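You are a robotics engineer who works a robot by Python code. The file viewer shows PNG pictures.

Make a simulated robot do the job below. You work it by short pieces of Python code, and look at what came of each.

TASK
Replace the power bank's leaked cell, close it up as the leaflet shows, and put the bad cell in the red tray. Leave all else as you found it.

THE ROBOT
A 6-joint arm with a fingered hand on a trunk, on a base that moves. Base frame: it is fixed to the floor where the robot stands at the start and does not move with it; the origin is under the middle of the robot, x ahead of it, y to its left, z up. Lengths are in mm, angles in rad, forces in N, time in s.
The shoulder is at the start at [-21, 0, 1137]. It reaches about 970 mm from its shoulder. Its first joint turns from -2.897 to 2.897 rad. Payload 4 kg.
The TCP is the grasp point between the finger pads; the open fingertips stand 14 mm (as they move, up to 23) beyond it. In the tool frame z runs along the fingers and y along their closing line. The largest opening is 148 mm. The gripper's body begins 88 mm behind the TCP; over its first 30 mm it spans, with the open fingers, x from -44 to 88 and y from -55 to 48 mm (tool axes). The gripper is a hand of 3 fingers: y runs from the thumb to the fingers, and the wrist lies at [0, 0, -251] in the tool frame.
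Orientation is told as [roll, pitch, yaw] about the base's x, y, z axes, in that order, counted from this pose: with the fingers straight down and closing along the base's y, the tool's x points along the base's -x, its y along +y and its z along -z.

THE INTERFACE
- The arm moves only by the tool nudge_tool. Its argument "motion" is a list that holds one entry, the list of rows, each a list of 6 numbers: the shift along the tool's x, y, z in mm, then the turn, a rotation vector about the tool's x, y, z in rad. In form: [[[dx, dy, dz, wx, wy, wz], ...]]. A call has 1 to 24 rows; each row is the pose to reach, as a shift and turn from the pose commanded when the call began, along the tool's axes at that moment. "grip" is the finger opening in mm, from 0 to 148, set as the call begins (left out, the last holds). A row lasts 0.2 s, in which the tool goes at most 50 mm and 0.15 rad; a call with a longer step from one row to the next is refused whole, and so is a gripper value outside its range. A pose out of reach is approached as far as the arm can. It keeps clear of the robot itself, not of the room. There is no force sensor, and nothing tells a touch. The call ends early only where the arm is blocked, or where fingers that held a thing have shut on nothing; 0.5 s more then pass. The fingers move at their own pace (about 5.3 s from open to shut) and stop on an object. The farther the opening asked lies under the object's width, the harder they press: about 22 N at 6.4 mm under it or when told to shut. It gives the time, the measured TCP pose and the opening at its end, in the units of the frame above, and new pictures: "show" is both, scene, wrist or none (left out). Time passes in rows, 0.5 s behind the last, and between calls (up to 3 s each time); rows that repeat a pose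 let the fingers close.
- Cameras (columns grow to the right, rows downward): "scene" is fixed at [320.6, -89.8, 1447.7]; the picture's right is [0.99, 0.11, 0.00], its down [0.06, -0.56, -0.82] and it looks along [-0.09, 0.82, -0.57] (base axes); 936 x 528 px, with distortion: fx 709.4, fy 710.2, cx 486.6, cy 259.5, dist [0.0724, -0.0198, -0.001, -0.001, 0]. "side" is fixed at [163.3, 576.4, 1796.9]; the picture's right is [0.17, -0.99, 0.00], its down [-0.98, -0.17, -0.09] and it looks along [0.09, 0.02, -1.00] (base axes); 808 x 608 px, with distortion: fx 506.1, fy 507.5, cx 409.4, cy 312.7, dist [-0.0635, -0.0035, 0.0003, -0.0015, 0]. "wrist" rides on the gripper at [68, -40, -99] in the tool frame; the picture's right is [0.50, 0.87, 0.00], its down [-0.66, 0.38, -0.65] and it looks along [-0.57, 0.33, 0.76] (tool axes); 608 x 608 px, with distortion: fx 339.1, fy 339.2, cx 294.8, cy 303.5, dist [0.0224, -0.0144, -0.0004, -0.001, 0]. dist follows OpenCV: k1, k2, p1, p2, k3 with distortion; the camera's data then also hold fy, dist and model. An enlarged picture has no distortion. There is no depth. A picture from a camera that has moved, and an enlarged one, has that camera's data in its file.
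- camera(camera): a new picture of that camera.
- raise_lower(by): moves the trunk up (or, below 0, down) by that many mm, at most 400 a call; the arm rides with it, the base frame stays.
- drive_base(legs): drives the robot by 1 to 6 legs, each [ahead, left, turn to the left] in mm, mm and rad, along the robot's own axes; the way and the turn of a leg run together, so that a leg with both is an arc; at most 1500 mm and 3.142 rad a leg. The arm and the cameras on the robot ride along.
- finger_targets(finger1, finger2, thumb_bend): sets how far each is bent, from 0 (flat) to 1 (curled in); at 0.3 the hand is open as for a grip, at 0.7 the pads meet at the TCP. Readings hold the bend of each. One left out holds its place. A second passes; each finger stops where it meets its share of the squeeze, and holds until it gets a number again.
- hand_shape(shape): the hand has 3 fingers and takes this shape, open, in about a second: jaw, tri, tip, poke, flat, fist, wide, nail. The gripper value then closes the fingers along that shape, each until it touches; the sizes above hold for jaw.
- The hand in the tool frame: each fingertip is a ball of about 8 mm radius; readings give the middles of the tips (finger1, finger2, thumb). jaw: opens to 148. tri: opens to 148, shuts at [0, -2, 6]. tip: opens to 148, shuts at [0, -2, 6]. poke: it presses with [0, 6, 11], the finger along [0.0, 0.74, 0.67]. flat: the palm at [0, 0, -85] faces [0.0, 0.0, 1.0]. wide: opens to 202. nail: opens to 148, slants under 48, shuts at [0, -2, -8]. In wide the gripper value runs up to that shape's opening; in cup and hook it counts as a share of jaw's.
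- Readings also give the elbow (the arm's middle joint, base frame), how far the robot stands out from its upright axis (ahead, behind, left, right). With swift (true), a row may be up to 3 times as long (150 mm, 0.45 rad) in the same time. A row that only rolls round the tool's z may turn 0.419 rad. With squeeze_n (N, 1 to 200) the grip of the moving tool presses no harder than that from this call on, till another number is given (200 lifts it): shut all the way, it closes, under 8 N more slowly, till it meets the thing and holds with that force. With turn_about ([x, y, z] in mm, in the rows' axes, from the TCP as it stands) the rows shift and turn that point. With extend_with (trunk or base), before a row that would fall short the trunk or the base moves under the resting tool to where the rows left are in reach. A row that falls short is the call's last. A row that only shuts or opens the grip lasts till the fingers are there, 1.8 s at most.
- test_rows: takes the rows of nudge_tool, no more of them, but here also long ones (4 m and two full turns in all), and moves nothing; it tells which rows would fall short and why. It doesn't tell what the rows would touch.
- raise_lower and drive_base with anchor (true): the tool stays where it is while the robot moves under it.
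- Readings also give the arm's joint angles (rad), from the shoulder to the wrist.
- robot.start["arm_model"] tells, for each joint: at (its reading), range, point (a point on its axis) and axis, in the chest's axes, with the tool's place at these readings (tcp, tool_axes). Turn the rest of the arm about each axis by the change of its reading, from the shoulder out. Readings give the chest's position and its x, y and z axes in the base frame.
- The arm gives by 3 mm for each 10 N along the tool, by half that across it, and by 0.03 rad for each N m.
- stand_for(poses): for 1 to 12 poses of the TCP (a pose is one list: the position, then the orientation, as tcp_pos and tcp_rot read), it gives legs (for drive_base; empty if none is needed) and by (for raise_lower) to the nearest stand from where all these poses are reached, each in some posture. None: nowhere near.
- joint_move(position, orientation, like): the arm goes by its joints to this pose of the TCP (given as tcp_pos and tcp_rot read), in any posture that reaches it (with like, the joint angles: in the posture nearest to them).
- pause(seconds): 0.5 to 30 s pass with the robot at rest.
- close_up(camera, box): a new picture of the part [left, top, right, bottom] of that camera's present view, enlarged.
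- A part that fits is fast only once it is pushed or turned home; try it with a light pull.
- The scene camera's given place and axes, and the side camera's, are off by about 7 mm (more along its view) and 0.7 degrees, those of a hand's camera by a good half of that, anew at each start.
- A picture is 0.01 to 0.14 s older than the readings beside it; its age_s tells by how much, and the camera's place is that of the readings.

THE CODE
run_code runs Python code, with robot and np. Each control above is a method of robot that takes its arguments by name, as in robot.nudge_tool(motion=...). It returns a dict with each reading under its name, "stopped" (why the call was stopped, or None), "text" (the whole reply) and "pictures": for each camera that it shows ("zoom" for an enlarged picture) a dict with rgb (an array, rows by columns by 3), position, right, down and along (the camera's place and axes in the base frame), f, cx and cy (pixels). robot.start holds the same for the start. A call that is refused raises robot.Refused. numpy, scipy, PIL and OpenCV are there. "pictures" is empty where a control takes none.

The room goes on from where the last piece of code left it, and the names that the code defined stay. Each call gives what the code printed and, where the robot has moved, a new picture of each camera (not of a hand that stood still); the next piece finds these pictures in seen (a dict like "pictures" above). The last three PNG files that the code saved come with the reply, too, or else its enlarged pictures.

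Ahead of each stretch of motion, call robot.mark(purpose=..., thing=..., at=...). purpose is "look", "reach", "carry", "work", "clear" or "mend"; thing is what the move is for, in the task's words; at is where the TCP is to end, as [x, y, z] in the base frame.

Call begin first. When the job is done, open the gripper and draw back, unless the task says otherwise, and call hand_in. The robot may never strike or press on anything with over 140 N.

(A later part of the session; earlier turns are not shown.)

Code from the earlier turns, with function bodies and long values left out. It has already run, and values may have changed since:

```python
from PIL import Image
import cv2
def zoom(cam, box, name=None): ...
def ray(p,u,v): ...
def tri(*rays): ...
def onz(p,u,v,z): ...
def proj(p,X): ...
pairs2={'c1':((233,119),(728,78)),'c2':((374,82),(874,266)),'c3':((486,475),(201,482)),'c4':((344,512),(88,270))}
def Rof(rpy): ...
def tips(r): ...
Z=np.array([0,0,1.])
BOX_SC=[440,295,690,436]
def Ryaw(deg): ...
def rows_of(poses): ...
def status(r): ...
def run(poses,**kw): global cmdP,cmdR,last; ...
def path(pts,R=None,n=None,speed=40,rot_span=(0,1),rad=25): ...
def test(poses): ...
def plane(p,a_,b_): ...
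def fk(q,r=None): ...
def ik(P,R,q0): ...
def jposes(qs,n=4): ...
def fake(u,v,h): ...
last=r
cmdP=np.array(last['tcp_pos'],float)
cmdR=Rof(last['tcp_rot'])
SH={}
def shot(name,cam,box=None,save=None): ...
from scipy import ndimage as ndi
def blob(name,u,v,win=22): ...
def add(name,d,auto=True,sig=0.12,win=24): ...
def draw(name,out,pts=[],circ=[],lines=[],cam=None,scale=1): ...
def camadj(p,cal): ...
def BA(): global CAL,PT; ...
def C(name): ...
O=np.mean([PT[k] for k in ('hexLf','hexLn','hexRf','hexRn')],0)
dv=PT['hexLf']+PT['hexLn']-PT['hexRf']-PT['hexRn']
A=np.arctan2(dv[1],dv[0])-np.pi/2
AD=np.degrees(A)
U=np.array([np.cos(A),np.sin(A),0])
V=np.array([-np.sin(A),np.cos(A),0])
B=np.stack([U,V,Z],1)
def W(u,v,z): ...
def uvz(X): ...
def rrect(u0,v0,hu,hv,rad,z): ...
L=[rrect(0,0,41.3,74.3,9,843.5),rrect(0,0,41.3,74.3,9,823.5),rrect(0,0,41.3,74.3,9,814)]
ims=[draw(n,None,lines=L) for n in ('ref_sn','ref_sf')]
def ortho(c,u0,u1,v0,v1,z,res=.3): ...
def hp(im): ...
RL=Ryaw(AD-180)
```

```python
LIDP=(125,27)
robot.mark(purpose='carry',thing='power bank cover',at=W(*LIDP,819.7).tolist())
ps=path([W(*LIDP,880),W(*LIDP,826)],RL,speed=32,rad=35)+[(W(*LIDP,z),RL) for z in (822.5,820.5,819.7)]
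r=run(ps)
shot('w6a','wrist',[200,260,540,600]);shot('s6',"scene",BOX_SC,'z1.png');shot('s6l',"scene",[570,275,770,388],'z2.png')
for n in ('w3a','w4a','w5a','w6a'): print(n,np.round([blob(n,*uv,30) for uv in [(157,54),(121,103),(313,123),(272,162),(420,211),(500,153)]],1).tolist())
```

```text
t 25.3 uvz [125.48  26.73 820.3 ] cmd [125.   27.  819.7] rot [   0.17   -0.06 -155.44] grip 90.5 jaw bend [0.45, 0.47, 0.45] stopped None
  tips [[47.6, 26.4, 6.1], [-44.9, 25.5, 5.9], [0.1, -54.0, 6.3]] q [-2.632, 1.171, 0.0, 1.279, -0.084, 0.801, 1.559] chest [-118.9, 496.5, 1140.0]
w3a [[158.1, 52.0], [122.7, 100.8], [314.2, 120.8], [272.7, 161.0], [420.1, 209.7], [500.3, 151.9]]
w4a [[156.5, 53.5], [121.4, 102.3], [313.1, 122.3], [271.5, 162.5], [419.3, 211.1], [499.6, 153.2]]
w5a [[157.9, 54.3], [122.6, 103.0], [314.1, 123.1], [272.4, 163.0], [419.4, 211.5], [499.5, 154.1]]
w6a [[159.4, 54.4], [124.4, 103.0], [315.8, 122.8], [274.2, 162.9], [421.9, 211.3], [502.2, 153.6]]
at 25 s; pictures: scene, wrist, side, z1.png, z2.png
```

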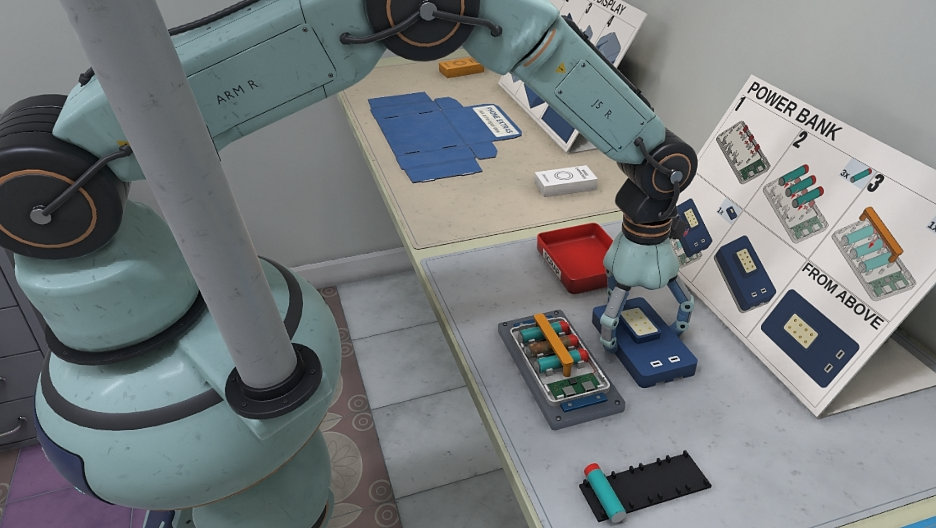

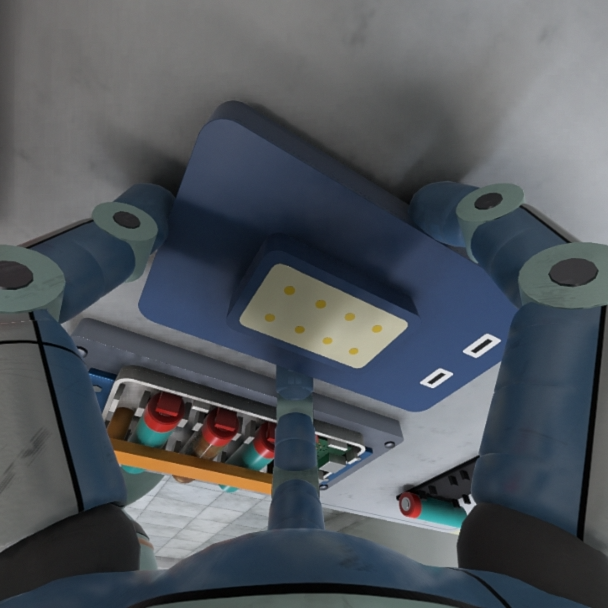

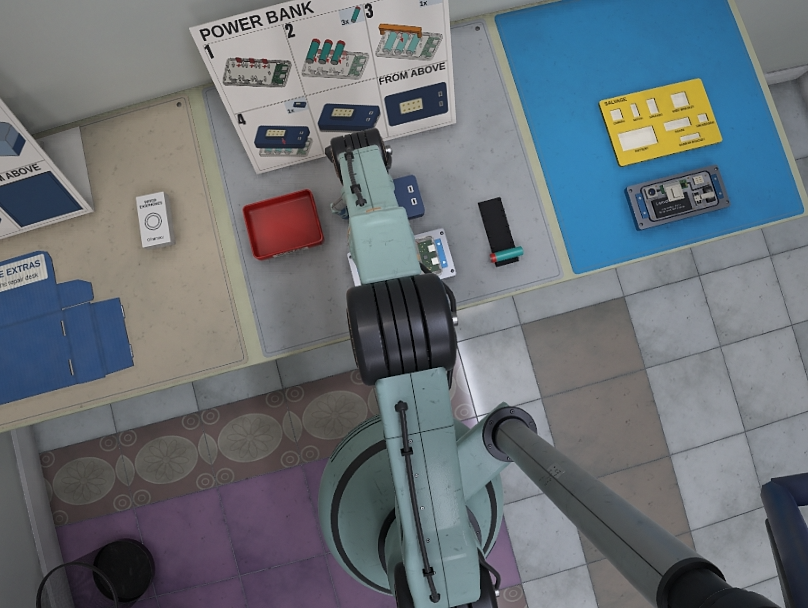

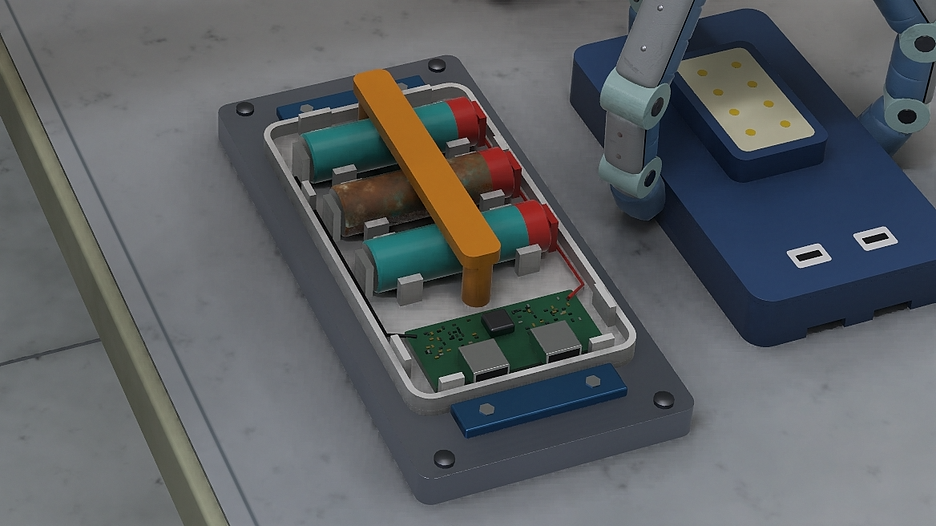

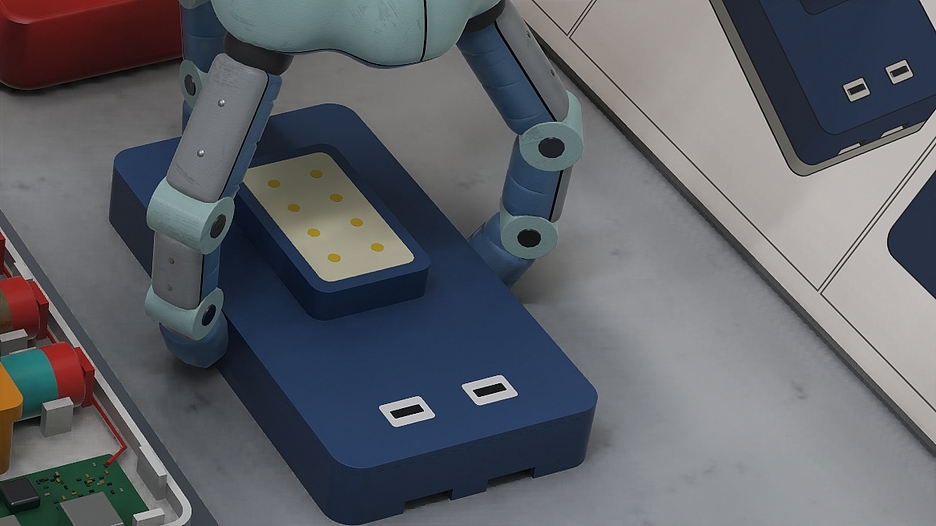

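```python
shot('s6z',"scene",[485,305,641,393],'z1.png');shot('w6b','wrist',[70,340,290,560],'z2.png');shot('w6c','wrist',[300,380,490,570],'z3.png')
c=C('s6z')
```

```text
at 25 s; pictures: z1.png, z2.png, z3.png
```

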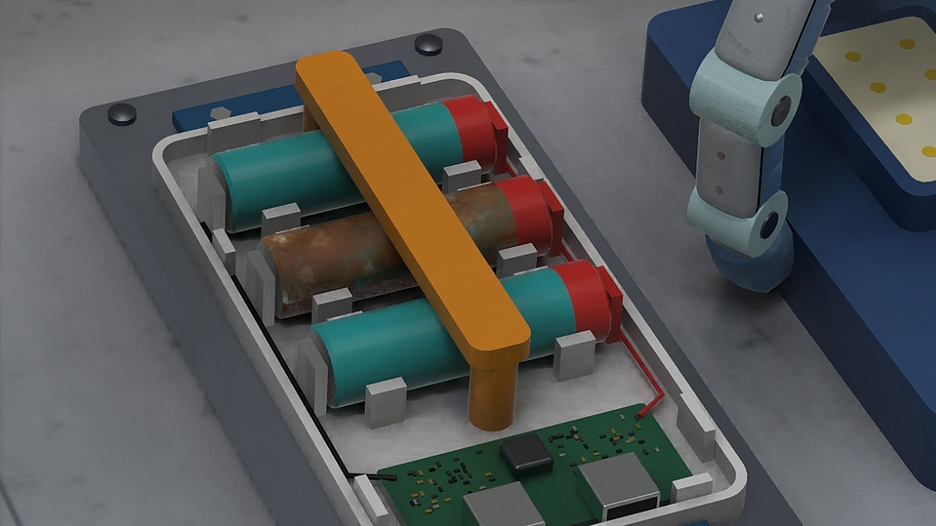

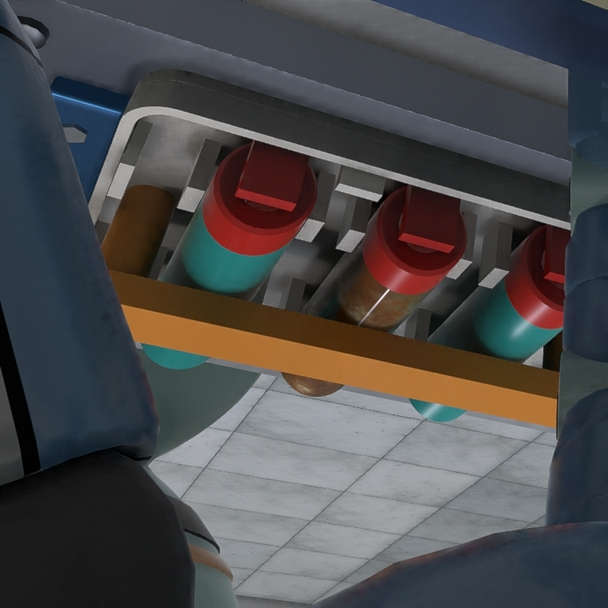

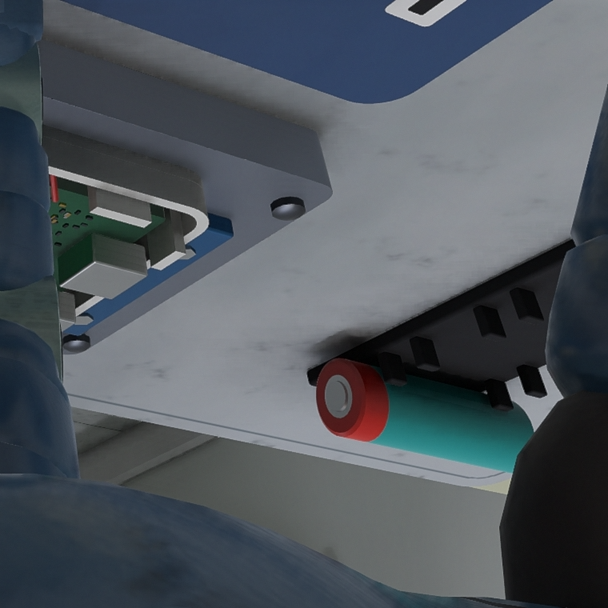

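```python
LEDW={'Lf0':(157,54),'Lf1':(212,78),'Lf2':(265,101),'Lf3':(313,123),'Ln0':(121,103),'Ln1':(175,124),'Ln2':(225,144),'Ln3':(272,162),'usbn':(420,211),'usbf':(500,153)}
add('w4a',LEDW,win=30)
add('w6b',{'hexLf':(73,134)},auto=False,sig=.6)
add('ref_side',{'scRf':(638,111.5),'scRn':(701,336.5),'scLf':(95,255),'scLn':(154.5,481)},auto=False,sig=.3)
add('s6',{'scRf':(664,399),'scRn':(444,458.5),'scLf':(437,64.5),'scLn':(245,108)},auto=False,sig=.3)
add('w6c',{'scRf':(288,208),'scRn':(76,343)},auto=False,sig=.3)
add('w4',{'scLf':(160.5,52)},auto=False,sig=.3);add('w5',{'scLf':(192.5,41.5)},auto=False,sig=.3);add('w2',{'scLf':(189,75.5),'scLn':(139.5,232),'scRf':(504,272.5)},auto=False,sig=.3)
add('w4',{'hexLf':(177,141)});add('w5',{'hexLf':(203,113)})
add('w6c',{'nub':(337,397)},auto=False,sig=.3);add('w1b',{'nub':(86,202)},auto=False,sig=.3);add('c_side',{'nub':(310.5,460)},auto=False,sig=.5)
BA()
for k in PT: print(k,uvz(PT[k]))
def T2(n1,p1,n2,p2):
    X,e=tri(ray(C(n1),*p1),ray(C(n2),*p2));return uvz(X),round(e[0],2)
def onu(n,p,u):
    o,d=ray(C(n),*p);o=uvz(o);d=d@B;return o+d*(u-o[0])/d[0]
def onv(n,p,v):
    o,d=ray(C(n),*p);o=uvz(o);d=d@B;return o+d*(v-o[1])/d[1]
def atz(n,p,z): return uvz(onz(C(n),*p,z))
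print('contact1',T2('s6z',(509,126),'w6b',(295,204)),T2('s6z',(492,101),'w6b',(238,188)))
print('contact2',T2('s6z',(565,208),'w6b',(454,245)),T2('s6z',(547,181),'w6b',(401,231)))
print('guide',T2('s6z',(481,169),'w6b',(323,224)),T2('s6z',(537,252),'w6b',(472,262)))
```

```text
rms 0.2739789149787901 tips 0.856194116511586 []
scene [0.58 3.88 0.17] [ 0.36  0.47 -0.5 ]
side [-2.92 -3.94  1.82] [-0.14  0.11 -0.2 ]
wrist [-0.85 -0.88 -0.  ] [-0.44  0.12  0.01]
15.5 [-0.08  0.12  0.09] [-0.02 -0.01  0.01]
18.0 [ 0.12 -0.31  0.36] [-0.01 -0.01  0.  ]
20.5 [-0.35 -0.28 -0.13] [-0.    0.   -0.01]
22.9 [ 0.04  0.   -0.06] [-0. -0. -0.]
25.3 [ 0.05  0.34 -0.31] [ 0.03 -0.01 -0.01]
Lf0 [  6.88  31.83 854.8 ]
Lf1 [  6.9   19.87 854.83]
Lf2 [  6.9    7.85 854.82]
Lf3 [  6.88  -4.14 854.79]
Ln0 [ -7.12  31.82 854.79]
Ln1 [ -7.12  19.85 854.77]
Ln2 [ -7.11   7.87 854.78]
Ln3 [ -7.13  -4.15 854.76]
hexLf [ 19.03  80.87 819.48]
hexLn [-18.95  80.96 819.48]
hexRf [ 18.89 -81.1  819.49]
hexRn [-19.04 -81.09 819.45]
nub [ -35.07 -172.5   815.73]
scLf [ 39.08  92.8  815.79]
scLn [-38.82  92.74 815.62]
scRf [ 38.82 -92.96 815.7 ]
scRn [-39.15 -93.14 815.53]
usbf [ 12.92 -58.11 844.09]
usbn [-13.08 -58.09 844.04]
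contact1 (array([ 35.79,  41.52, 831.3 ]), 0.15) (array([ 35.91,  51.36, 831.14]), 0.29)
contact2 (array([ 35.88,  11.7 , 831.  ]), 0.13) (array([ 35.98,  21.86, 830.91]), 0.41)
guide (array([ 25.54,  33.82, 827.71]), 0.29) (array([ 25.7 ,   3.89, 827.58]), 0.19)
at 25 s; pictures: none, as the robot has not moved
```

```python
def line_uz(n,p1,p2):
    # plane through an image line of an edge that runs along v -> a*u+b*z=c at v=16
    o,nn=plane(C(n),p1,p2);nn=nn@B;o=uvz(o);return np.array([nn[0],nn[2]]),nn@o-nn[1]*16
def meet(*L): return np.linalg.lstsq(np.array([l[0] for l in L]),np.array([l[1] for l in L]),rcond=None)[0]
print('bar far top',meet(line_uz('s6z',(360,68),(524,320)),line_uz('w6b',(122,305),(556,400))))
print('bar near top',meet(line_uz('s6z',(299,75),(466,340)),line_uz('w6b',(136,342),(556,428))))
print('bar far bottom u=6.5',onu('w6b',(330,321),6.5),'near bottom',onu('s6z',(400,255),-6.5))
print('ends',atz('s6z',(499,347.5),841),atz('s6z',(322,53.5),841),'leg foot',onu('s6z',(495,430),0))
def cyl(u0,v0,z0,half,rad,axis='u'):
    out=[]
    for s in (-half,half-8.5,half):
        out.append([W(u0+s,v0+rad*np.cos(t),z0+rad*np.sin(t)) if axis=='u' else W(u0+rad*np.cos(t),v0+s,z0+rad*np.sin(t)) for t in np.linspace(0,6.29,40)])
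    return out
L=[rrect(0,16,6.5,54,3,841),rrect(0,16,6.5,54,3,836),rrect(0,-31.5,5,5,5,816.5),rrect(0,63.5,5,5,5,816.5)]+sum([cyl(0,v,826,32.3,9.1) for v in (-14,16,46)],[])
draw('s6z','z1.png',lines=L,scale=2);draw('w6b','z2.png',lines=L,scale=2)
L=cyl(-35.1,-205.3,815.3,32,9.1,'v')
ims=[draw(n,None,lines=L) for n in ('c_side','c_scene','w6c','w1b')]
im=Image.new('RGB',(1744,1217));[im.paste(i,xy) for i,xy in zip(ims,[(0,0),(808,0),(0,609),(808,609)])];im.save('z3.png')
```

```text
bar far top [  6.65 841.6 ]
bar near top [ -7.32 841.48]
bar far bottom u=6.5 [  6.5   24.41 836.18] near bottom [ -6.5    5.36 834.64]
ends [ -1.56 -34.95 841.  ] [  0.86  68.57 841.  ] leg foot [  0.   -32.97 815.26]
at 25 s; pictures: z1.png, z2.png, z3.png
```

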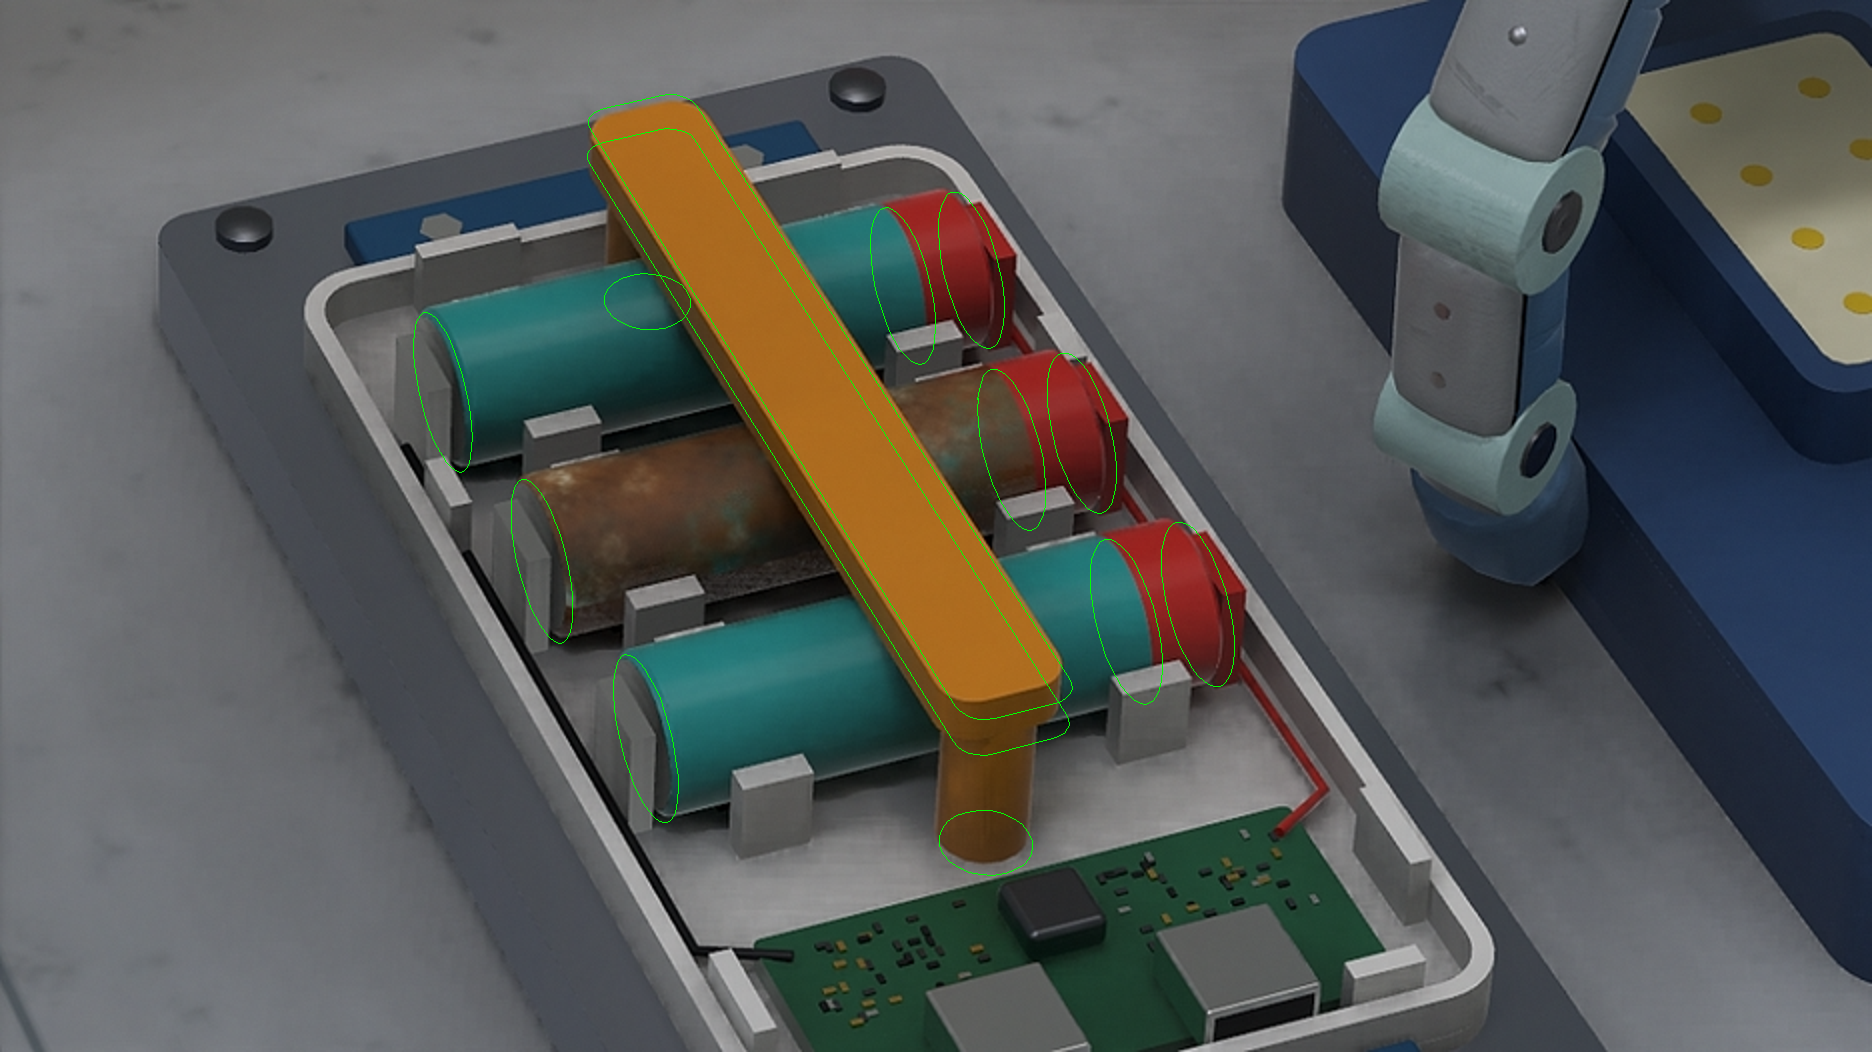

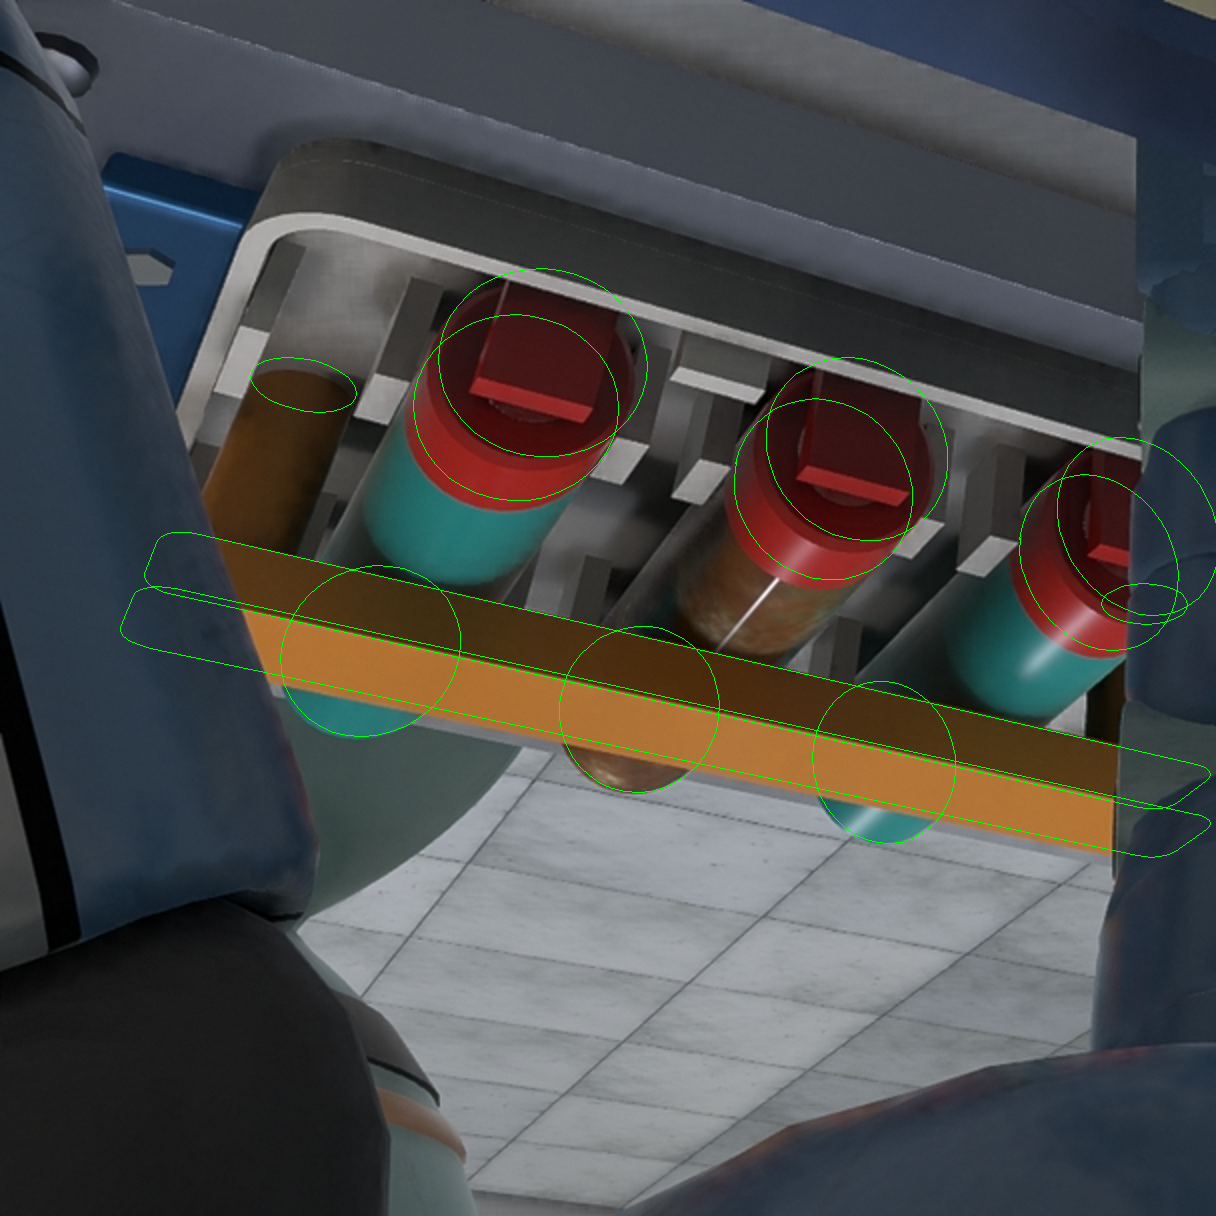

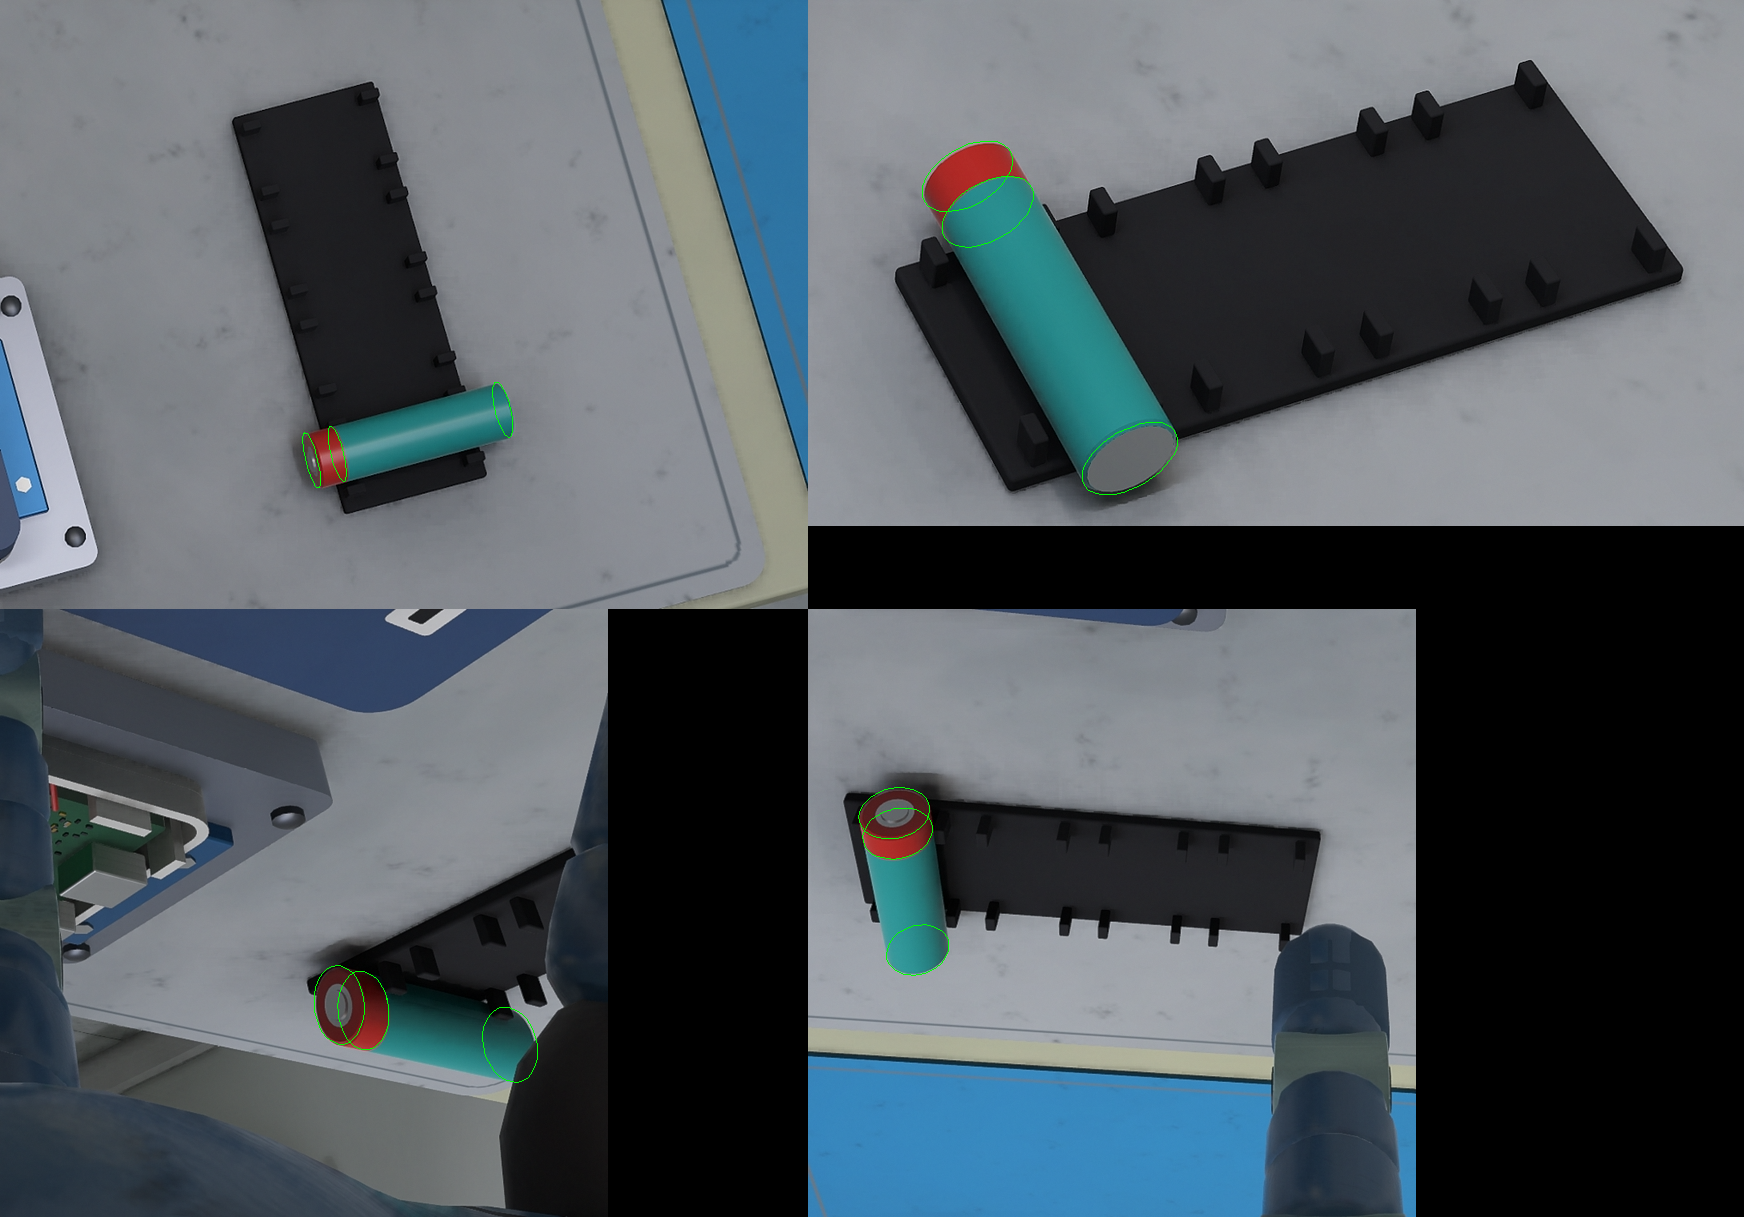

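```python
shot('w6t','wrist',[80,150,210,280]);shot('w6f1','wrist',[390,150,520,280]);shot('s6f',"scene",[570,290,726,378])
ims=[draw(n,None,circ=[(X,8) for X in tips(SH[n]['r'])],pts=tips(SH[n]['r'])) for n in ('w6t','w6f1')]
im=np.hstack(ims).astype(float);Image.fromarray((255*(im/255)**.6).astype('uint8')).save('z1.png')
draw('s6f','z2.png',circ=[(X,8) for X in tips(last)],scale=2)
```

```text
at 25 s; pictures: z1.png, z2.png
```

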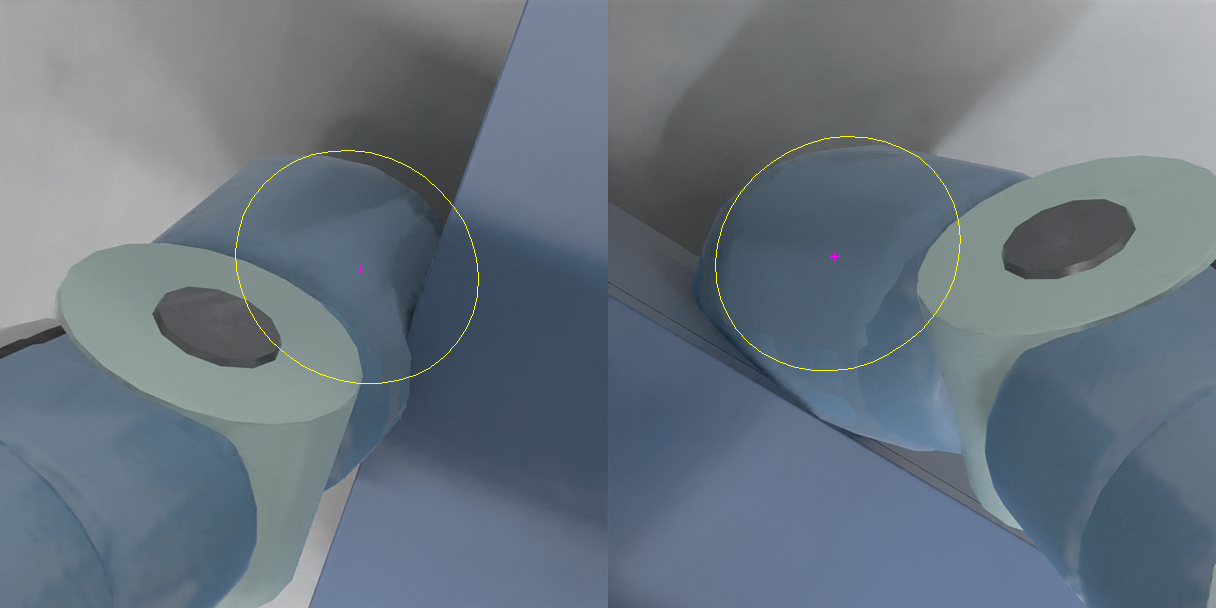

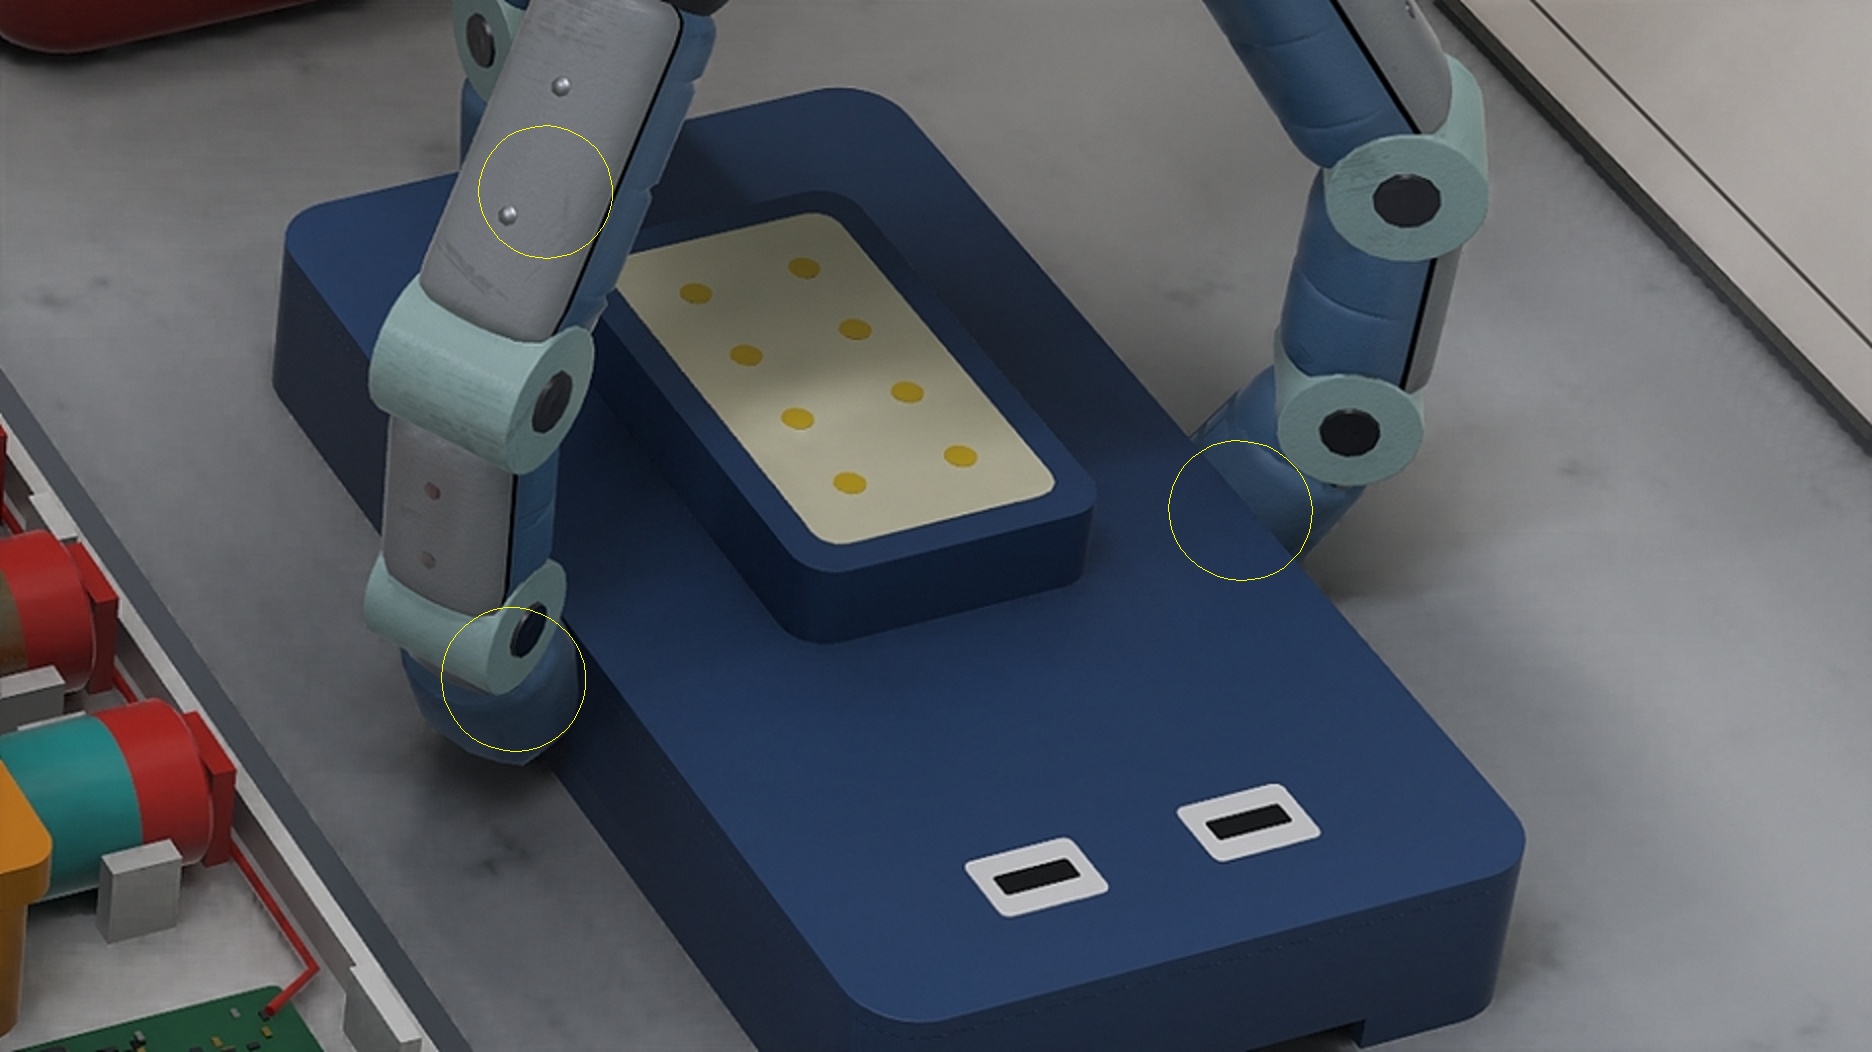

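```python
RB=Ryaw(AD-90)
robot.mark(purpose='clear',thing='power bank cover',at=W(*LIDP,872).tolist())
r=run([(cmdP,cmdR)]*2+[(W(*LIDP,z),RL) for z in (823,833,848,863,872)],grip=110)
shot('w7','wrist');shot('w7a','wrist',[130,180,470,520])
robot.mark(purpose='reach',thing='hold-down bar',at=W(3,16.5,872).tolist())
r=run(path([W(105,26,884),W(20,18,884),W(3,16.5,872)],RB,n=15),grip=36)
shot('w8','wrist');shot('w8a','wrist',[130,130,470,470],'z1.png');shot('s8',"scene",[470,275,650,376],'z2.png')
```

```text
t 28.1 uvz [125.96  28.27 873.  ] cmd [125.  27. 872.] rot [   0.17   -0.06 -155.44] grip 111.8 jaw bend [0.4, 0.4, 0.4] stopped None
  tips [[55.1, 32.0, 5.8], [-54.2, 31.0, 6.4], [0.4, -62.9, 6.4]] q [-2.637, 1.079, 0.0, 1.297, -0.079, 0.874, 1.555] chest [-118.8, 496.5, 1140.0]
t 31.3 uvz [  3.3   14.23 871.4 ] cmd [  3.   16.5 872. ] rot [  0.11   0.11 -65.15] grip 35.6 jaw bend [0.6, 0.61, 0.6] stopped None
  tips [[22.6, 13.1, 5.9], [-21.7, 13.3, 5.9], [-0.5, -26.5, 6.2]] q [-2.599, 0.833, 0.0, 1.834, -0.115, 0.583, -0.014] chest [-119.0, 496.4, 1140.0]
at 31 s; pictures: scene, wrist, side, z1.png, z2.png
```

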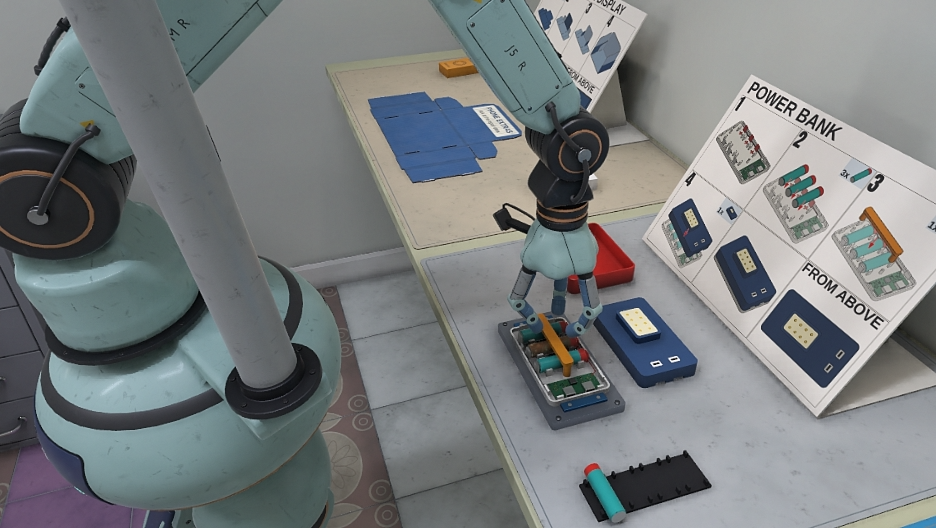

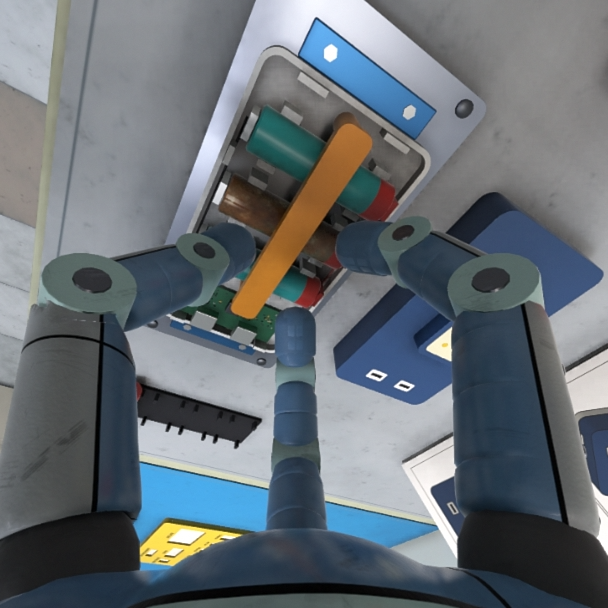

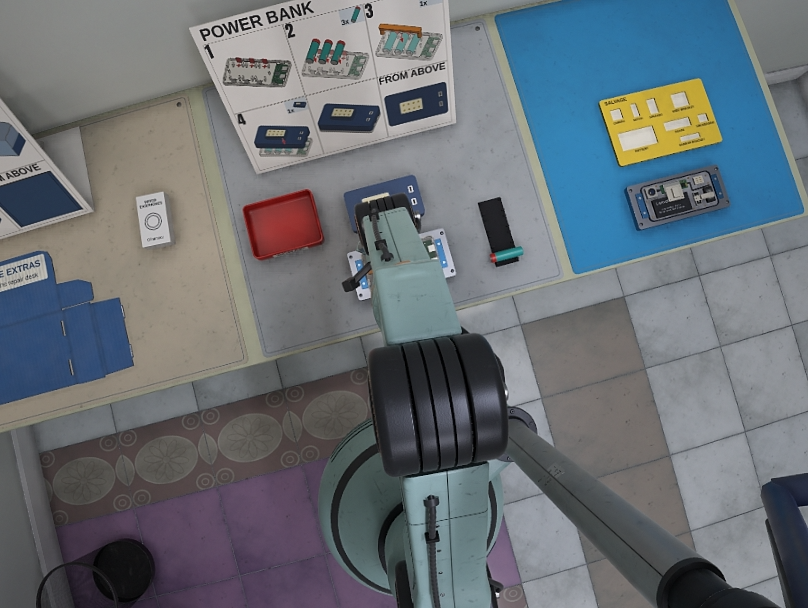

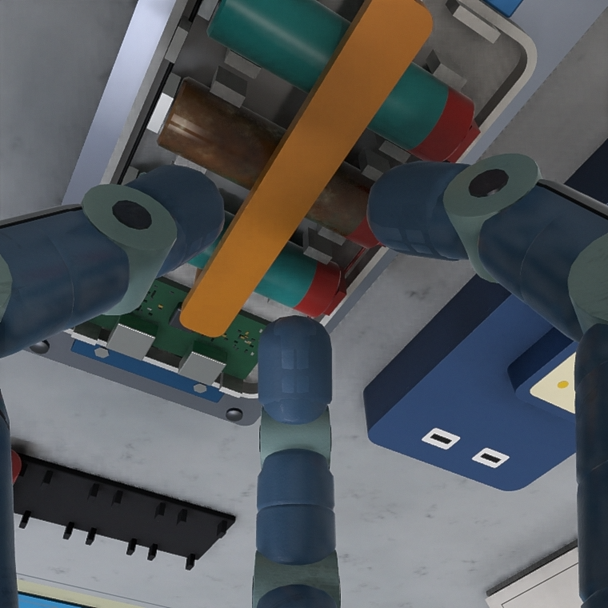

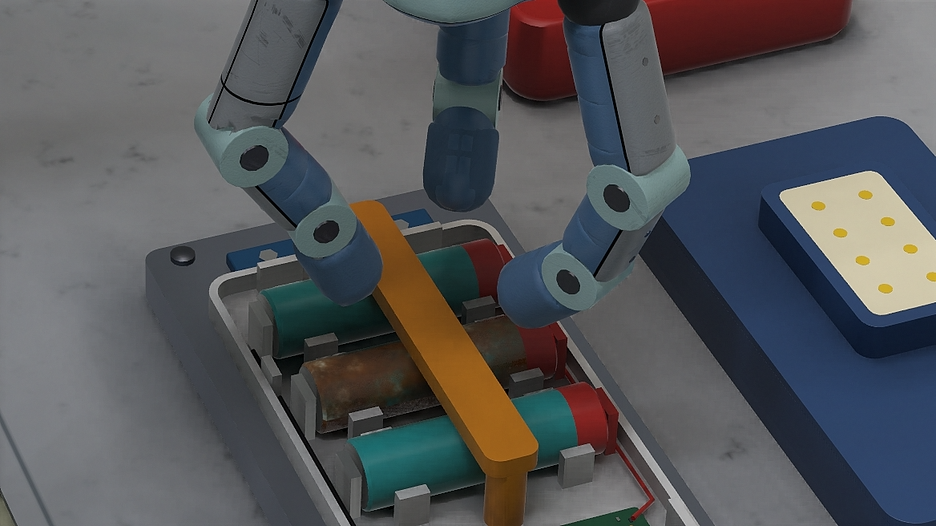

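```python
def toolray(n,p):
    o,d=ray(C(n),*p);rr=SH[n]['r'];R=Rof(rr['tcp_rot']);return R.T@(o-np.array(rr['tcp_pos'])),R.T@d
Mx=np.diag([-1.,1,1])
for nm,ps_,pw in [('PIP',(254,157),(92,280)),('DIP',(326,231),(203.5,249.5))]:
    o,d_=toolray('s8',ps_);print(nm,tri((Mx@o,Mx@d_),toolray('w8',pw)))
for n,pp,pd in [('w1',(14,275),(35.5,180.5)),('w2',(-12,277),(66.5,194.5)),('w4',(3,275),(124.5,219)),('w8',(92,280),(203.5,249.5))]:
    out=[]
    for p,w in ((pp,10),(pd,8.5)):
        o,d_=toolray(n,p);out.append(o+d_*(w-o[0])/d_[0])
    print(n,out,SH[n]['r']['fingertips'][2],SH[n]['r']['bend'])
add('w8',{'hexLn':(331,53),'hexLf':(409,112)});add('w8',{'scLf':(464,108)},auto=False,sig=.3)
add('w8a',{'hexRn':(102,352),'hexRf':(200,388)},auto=False,sig=.25);add('w8a',{'scRf':(234.5,414.5)},auto=False,sig=.3)
BA()
for k in ['hexLf','hexLn','hexRf','hexRn','nub','usbn']: print(k,uvz(PT[k]))
shot('w8b','wrist',[200,60,440,300])
L=[rrect(0,16.5,7,51.5,3,841.3),rrect(0,16.5,7,51.5,3,835.8),rrect(0,-29.5,4.8,4.8,4.8,817),rrect(0,62.5,4.8,4.8,4.8,817)]+sum([cyl(-.5,v,826,32,9) for v in (-13.5,16.5,46.5)],[])
draw('w8b','z1.png',lines=L,scale=2);draw('w8a','z2.png',lines=L,circ=[(X,8) for X in tips(last)],scale=2)
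```

```text
PIP (array([  9.63, -56.3 , -43.04]), [2.371101970556884, 2.3711019705568215])
DIP (array([ 13.86, -38.28, -20.4 ]), [2.112256099899728, 2.1122560998997164])
w1 [array([ 10.  , -66.24, -50.34]), array([  8.5 , -78.71, -18.35])] [0.3, -81.8, 6.2] [0.3, 0.3, 0.3]
w2 [array([ 10.  , -68.08, -51.78]), array([  8.5 , -70.98, -17.46])] [-0.3, -71.0, 6.1] [0.36, 0.36, 0.37]
w4 [array([ 10.  , -65.6 , -51.64]), array([  8.5 , -56.35, -18.91])] [0.1, -54.0, 6.3] [0.46, 0.47, 0.45]
w8 [array([ 10.  , -56.24, -40.13]), array([  8.5 , -36.5 ,  -9.81])] [-0.5, -26.5, 6.2] [0.6, 0.61, 0.6]
rms 0.30452384133554106 tips 0.8812614366751275 []
scene [0.58 4.63 0.63] [ 0.3   0.5  -0.51]
side [-1.86 -5.35  1.29] [-0.06  0.18 -0.18]
wrist [-0.79 -0.81  0.04] [-0.42  0.08  0.07]
15.5 [-0.14  0.17 -0.1 ] [ 0.   -0.01  0.03]
18.0 [ 0.08 -0.3   0.19] [-0.01 -0.02  0.02]
20.5 [-0.41 -0.24 -0.28] [-0.    0.01 -0.  ]
22.9 [ 0.03  0.03 -0.05] [-0. -0. -0.]
25.3 [ 0.09  0.37 -0.47] [ 0.03 -0.02 -0.01]
31.3 [ 0.09 -0.13  0.65] [-0.03 -0.01 -0.04]
hexLf [ 18.91  80.98 819.11]
hexLn [-19.13  81.03 819.12]
hexRf [ 18.79 -80.91 819.12]
hexRn [-19.12 -80.87 819.07]
nub [ -35.27 -172.27  815.6 ]
usbn [-13.23 -57.99 843.85]
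at 31 s; pictures: z1.png, z2.png
```

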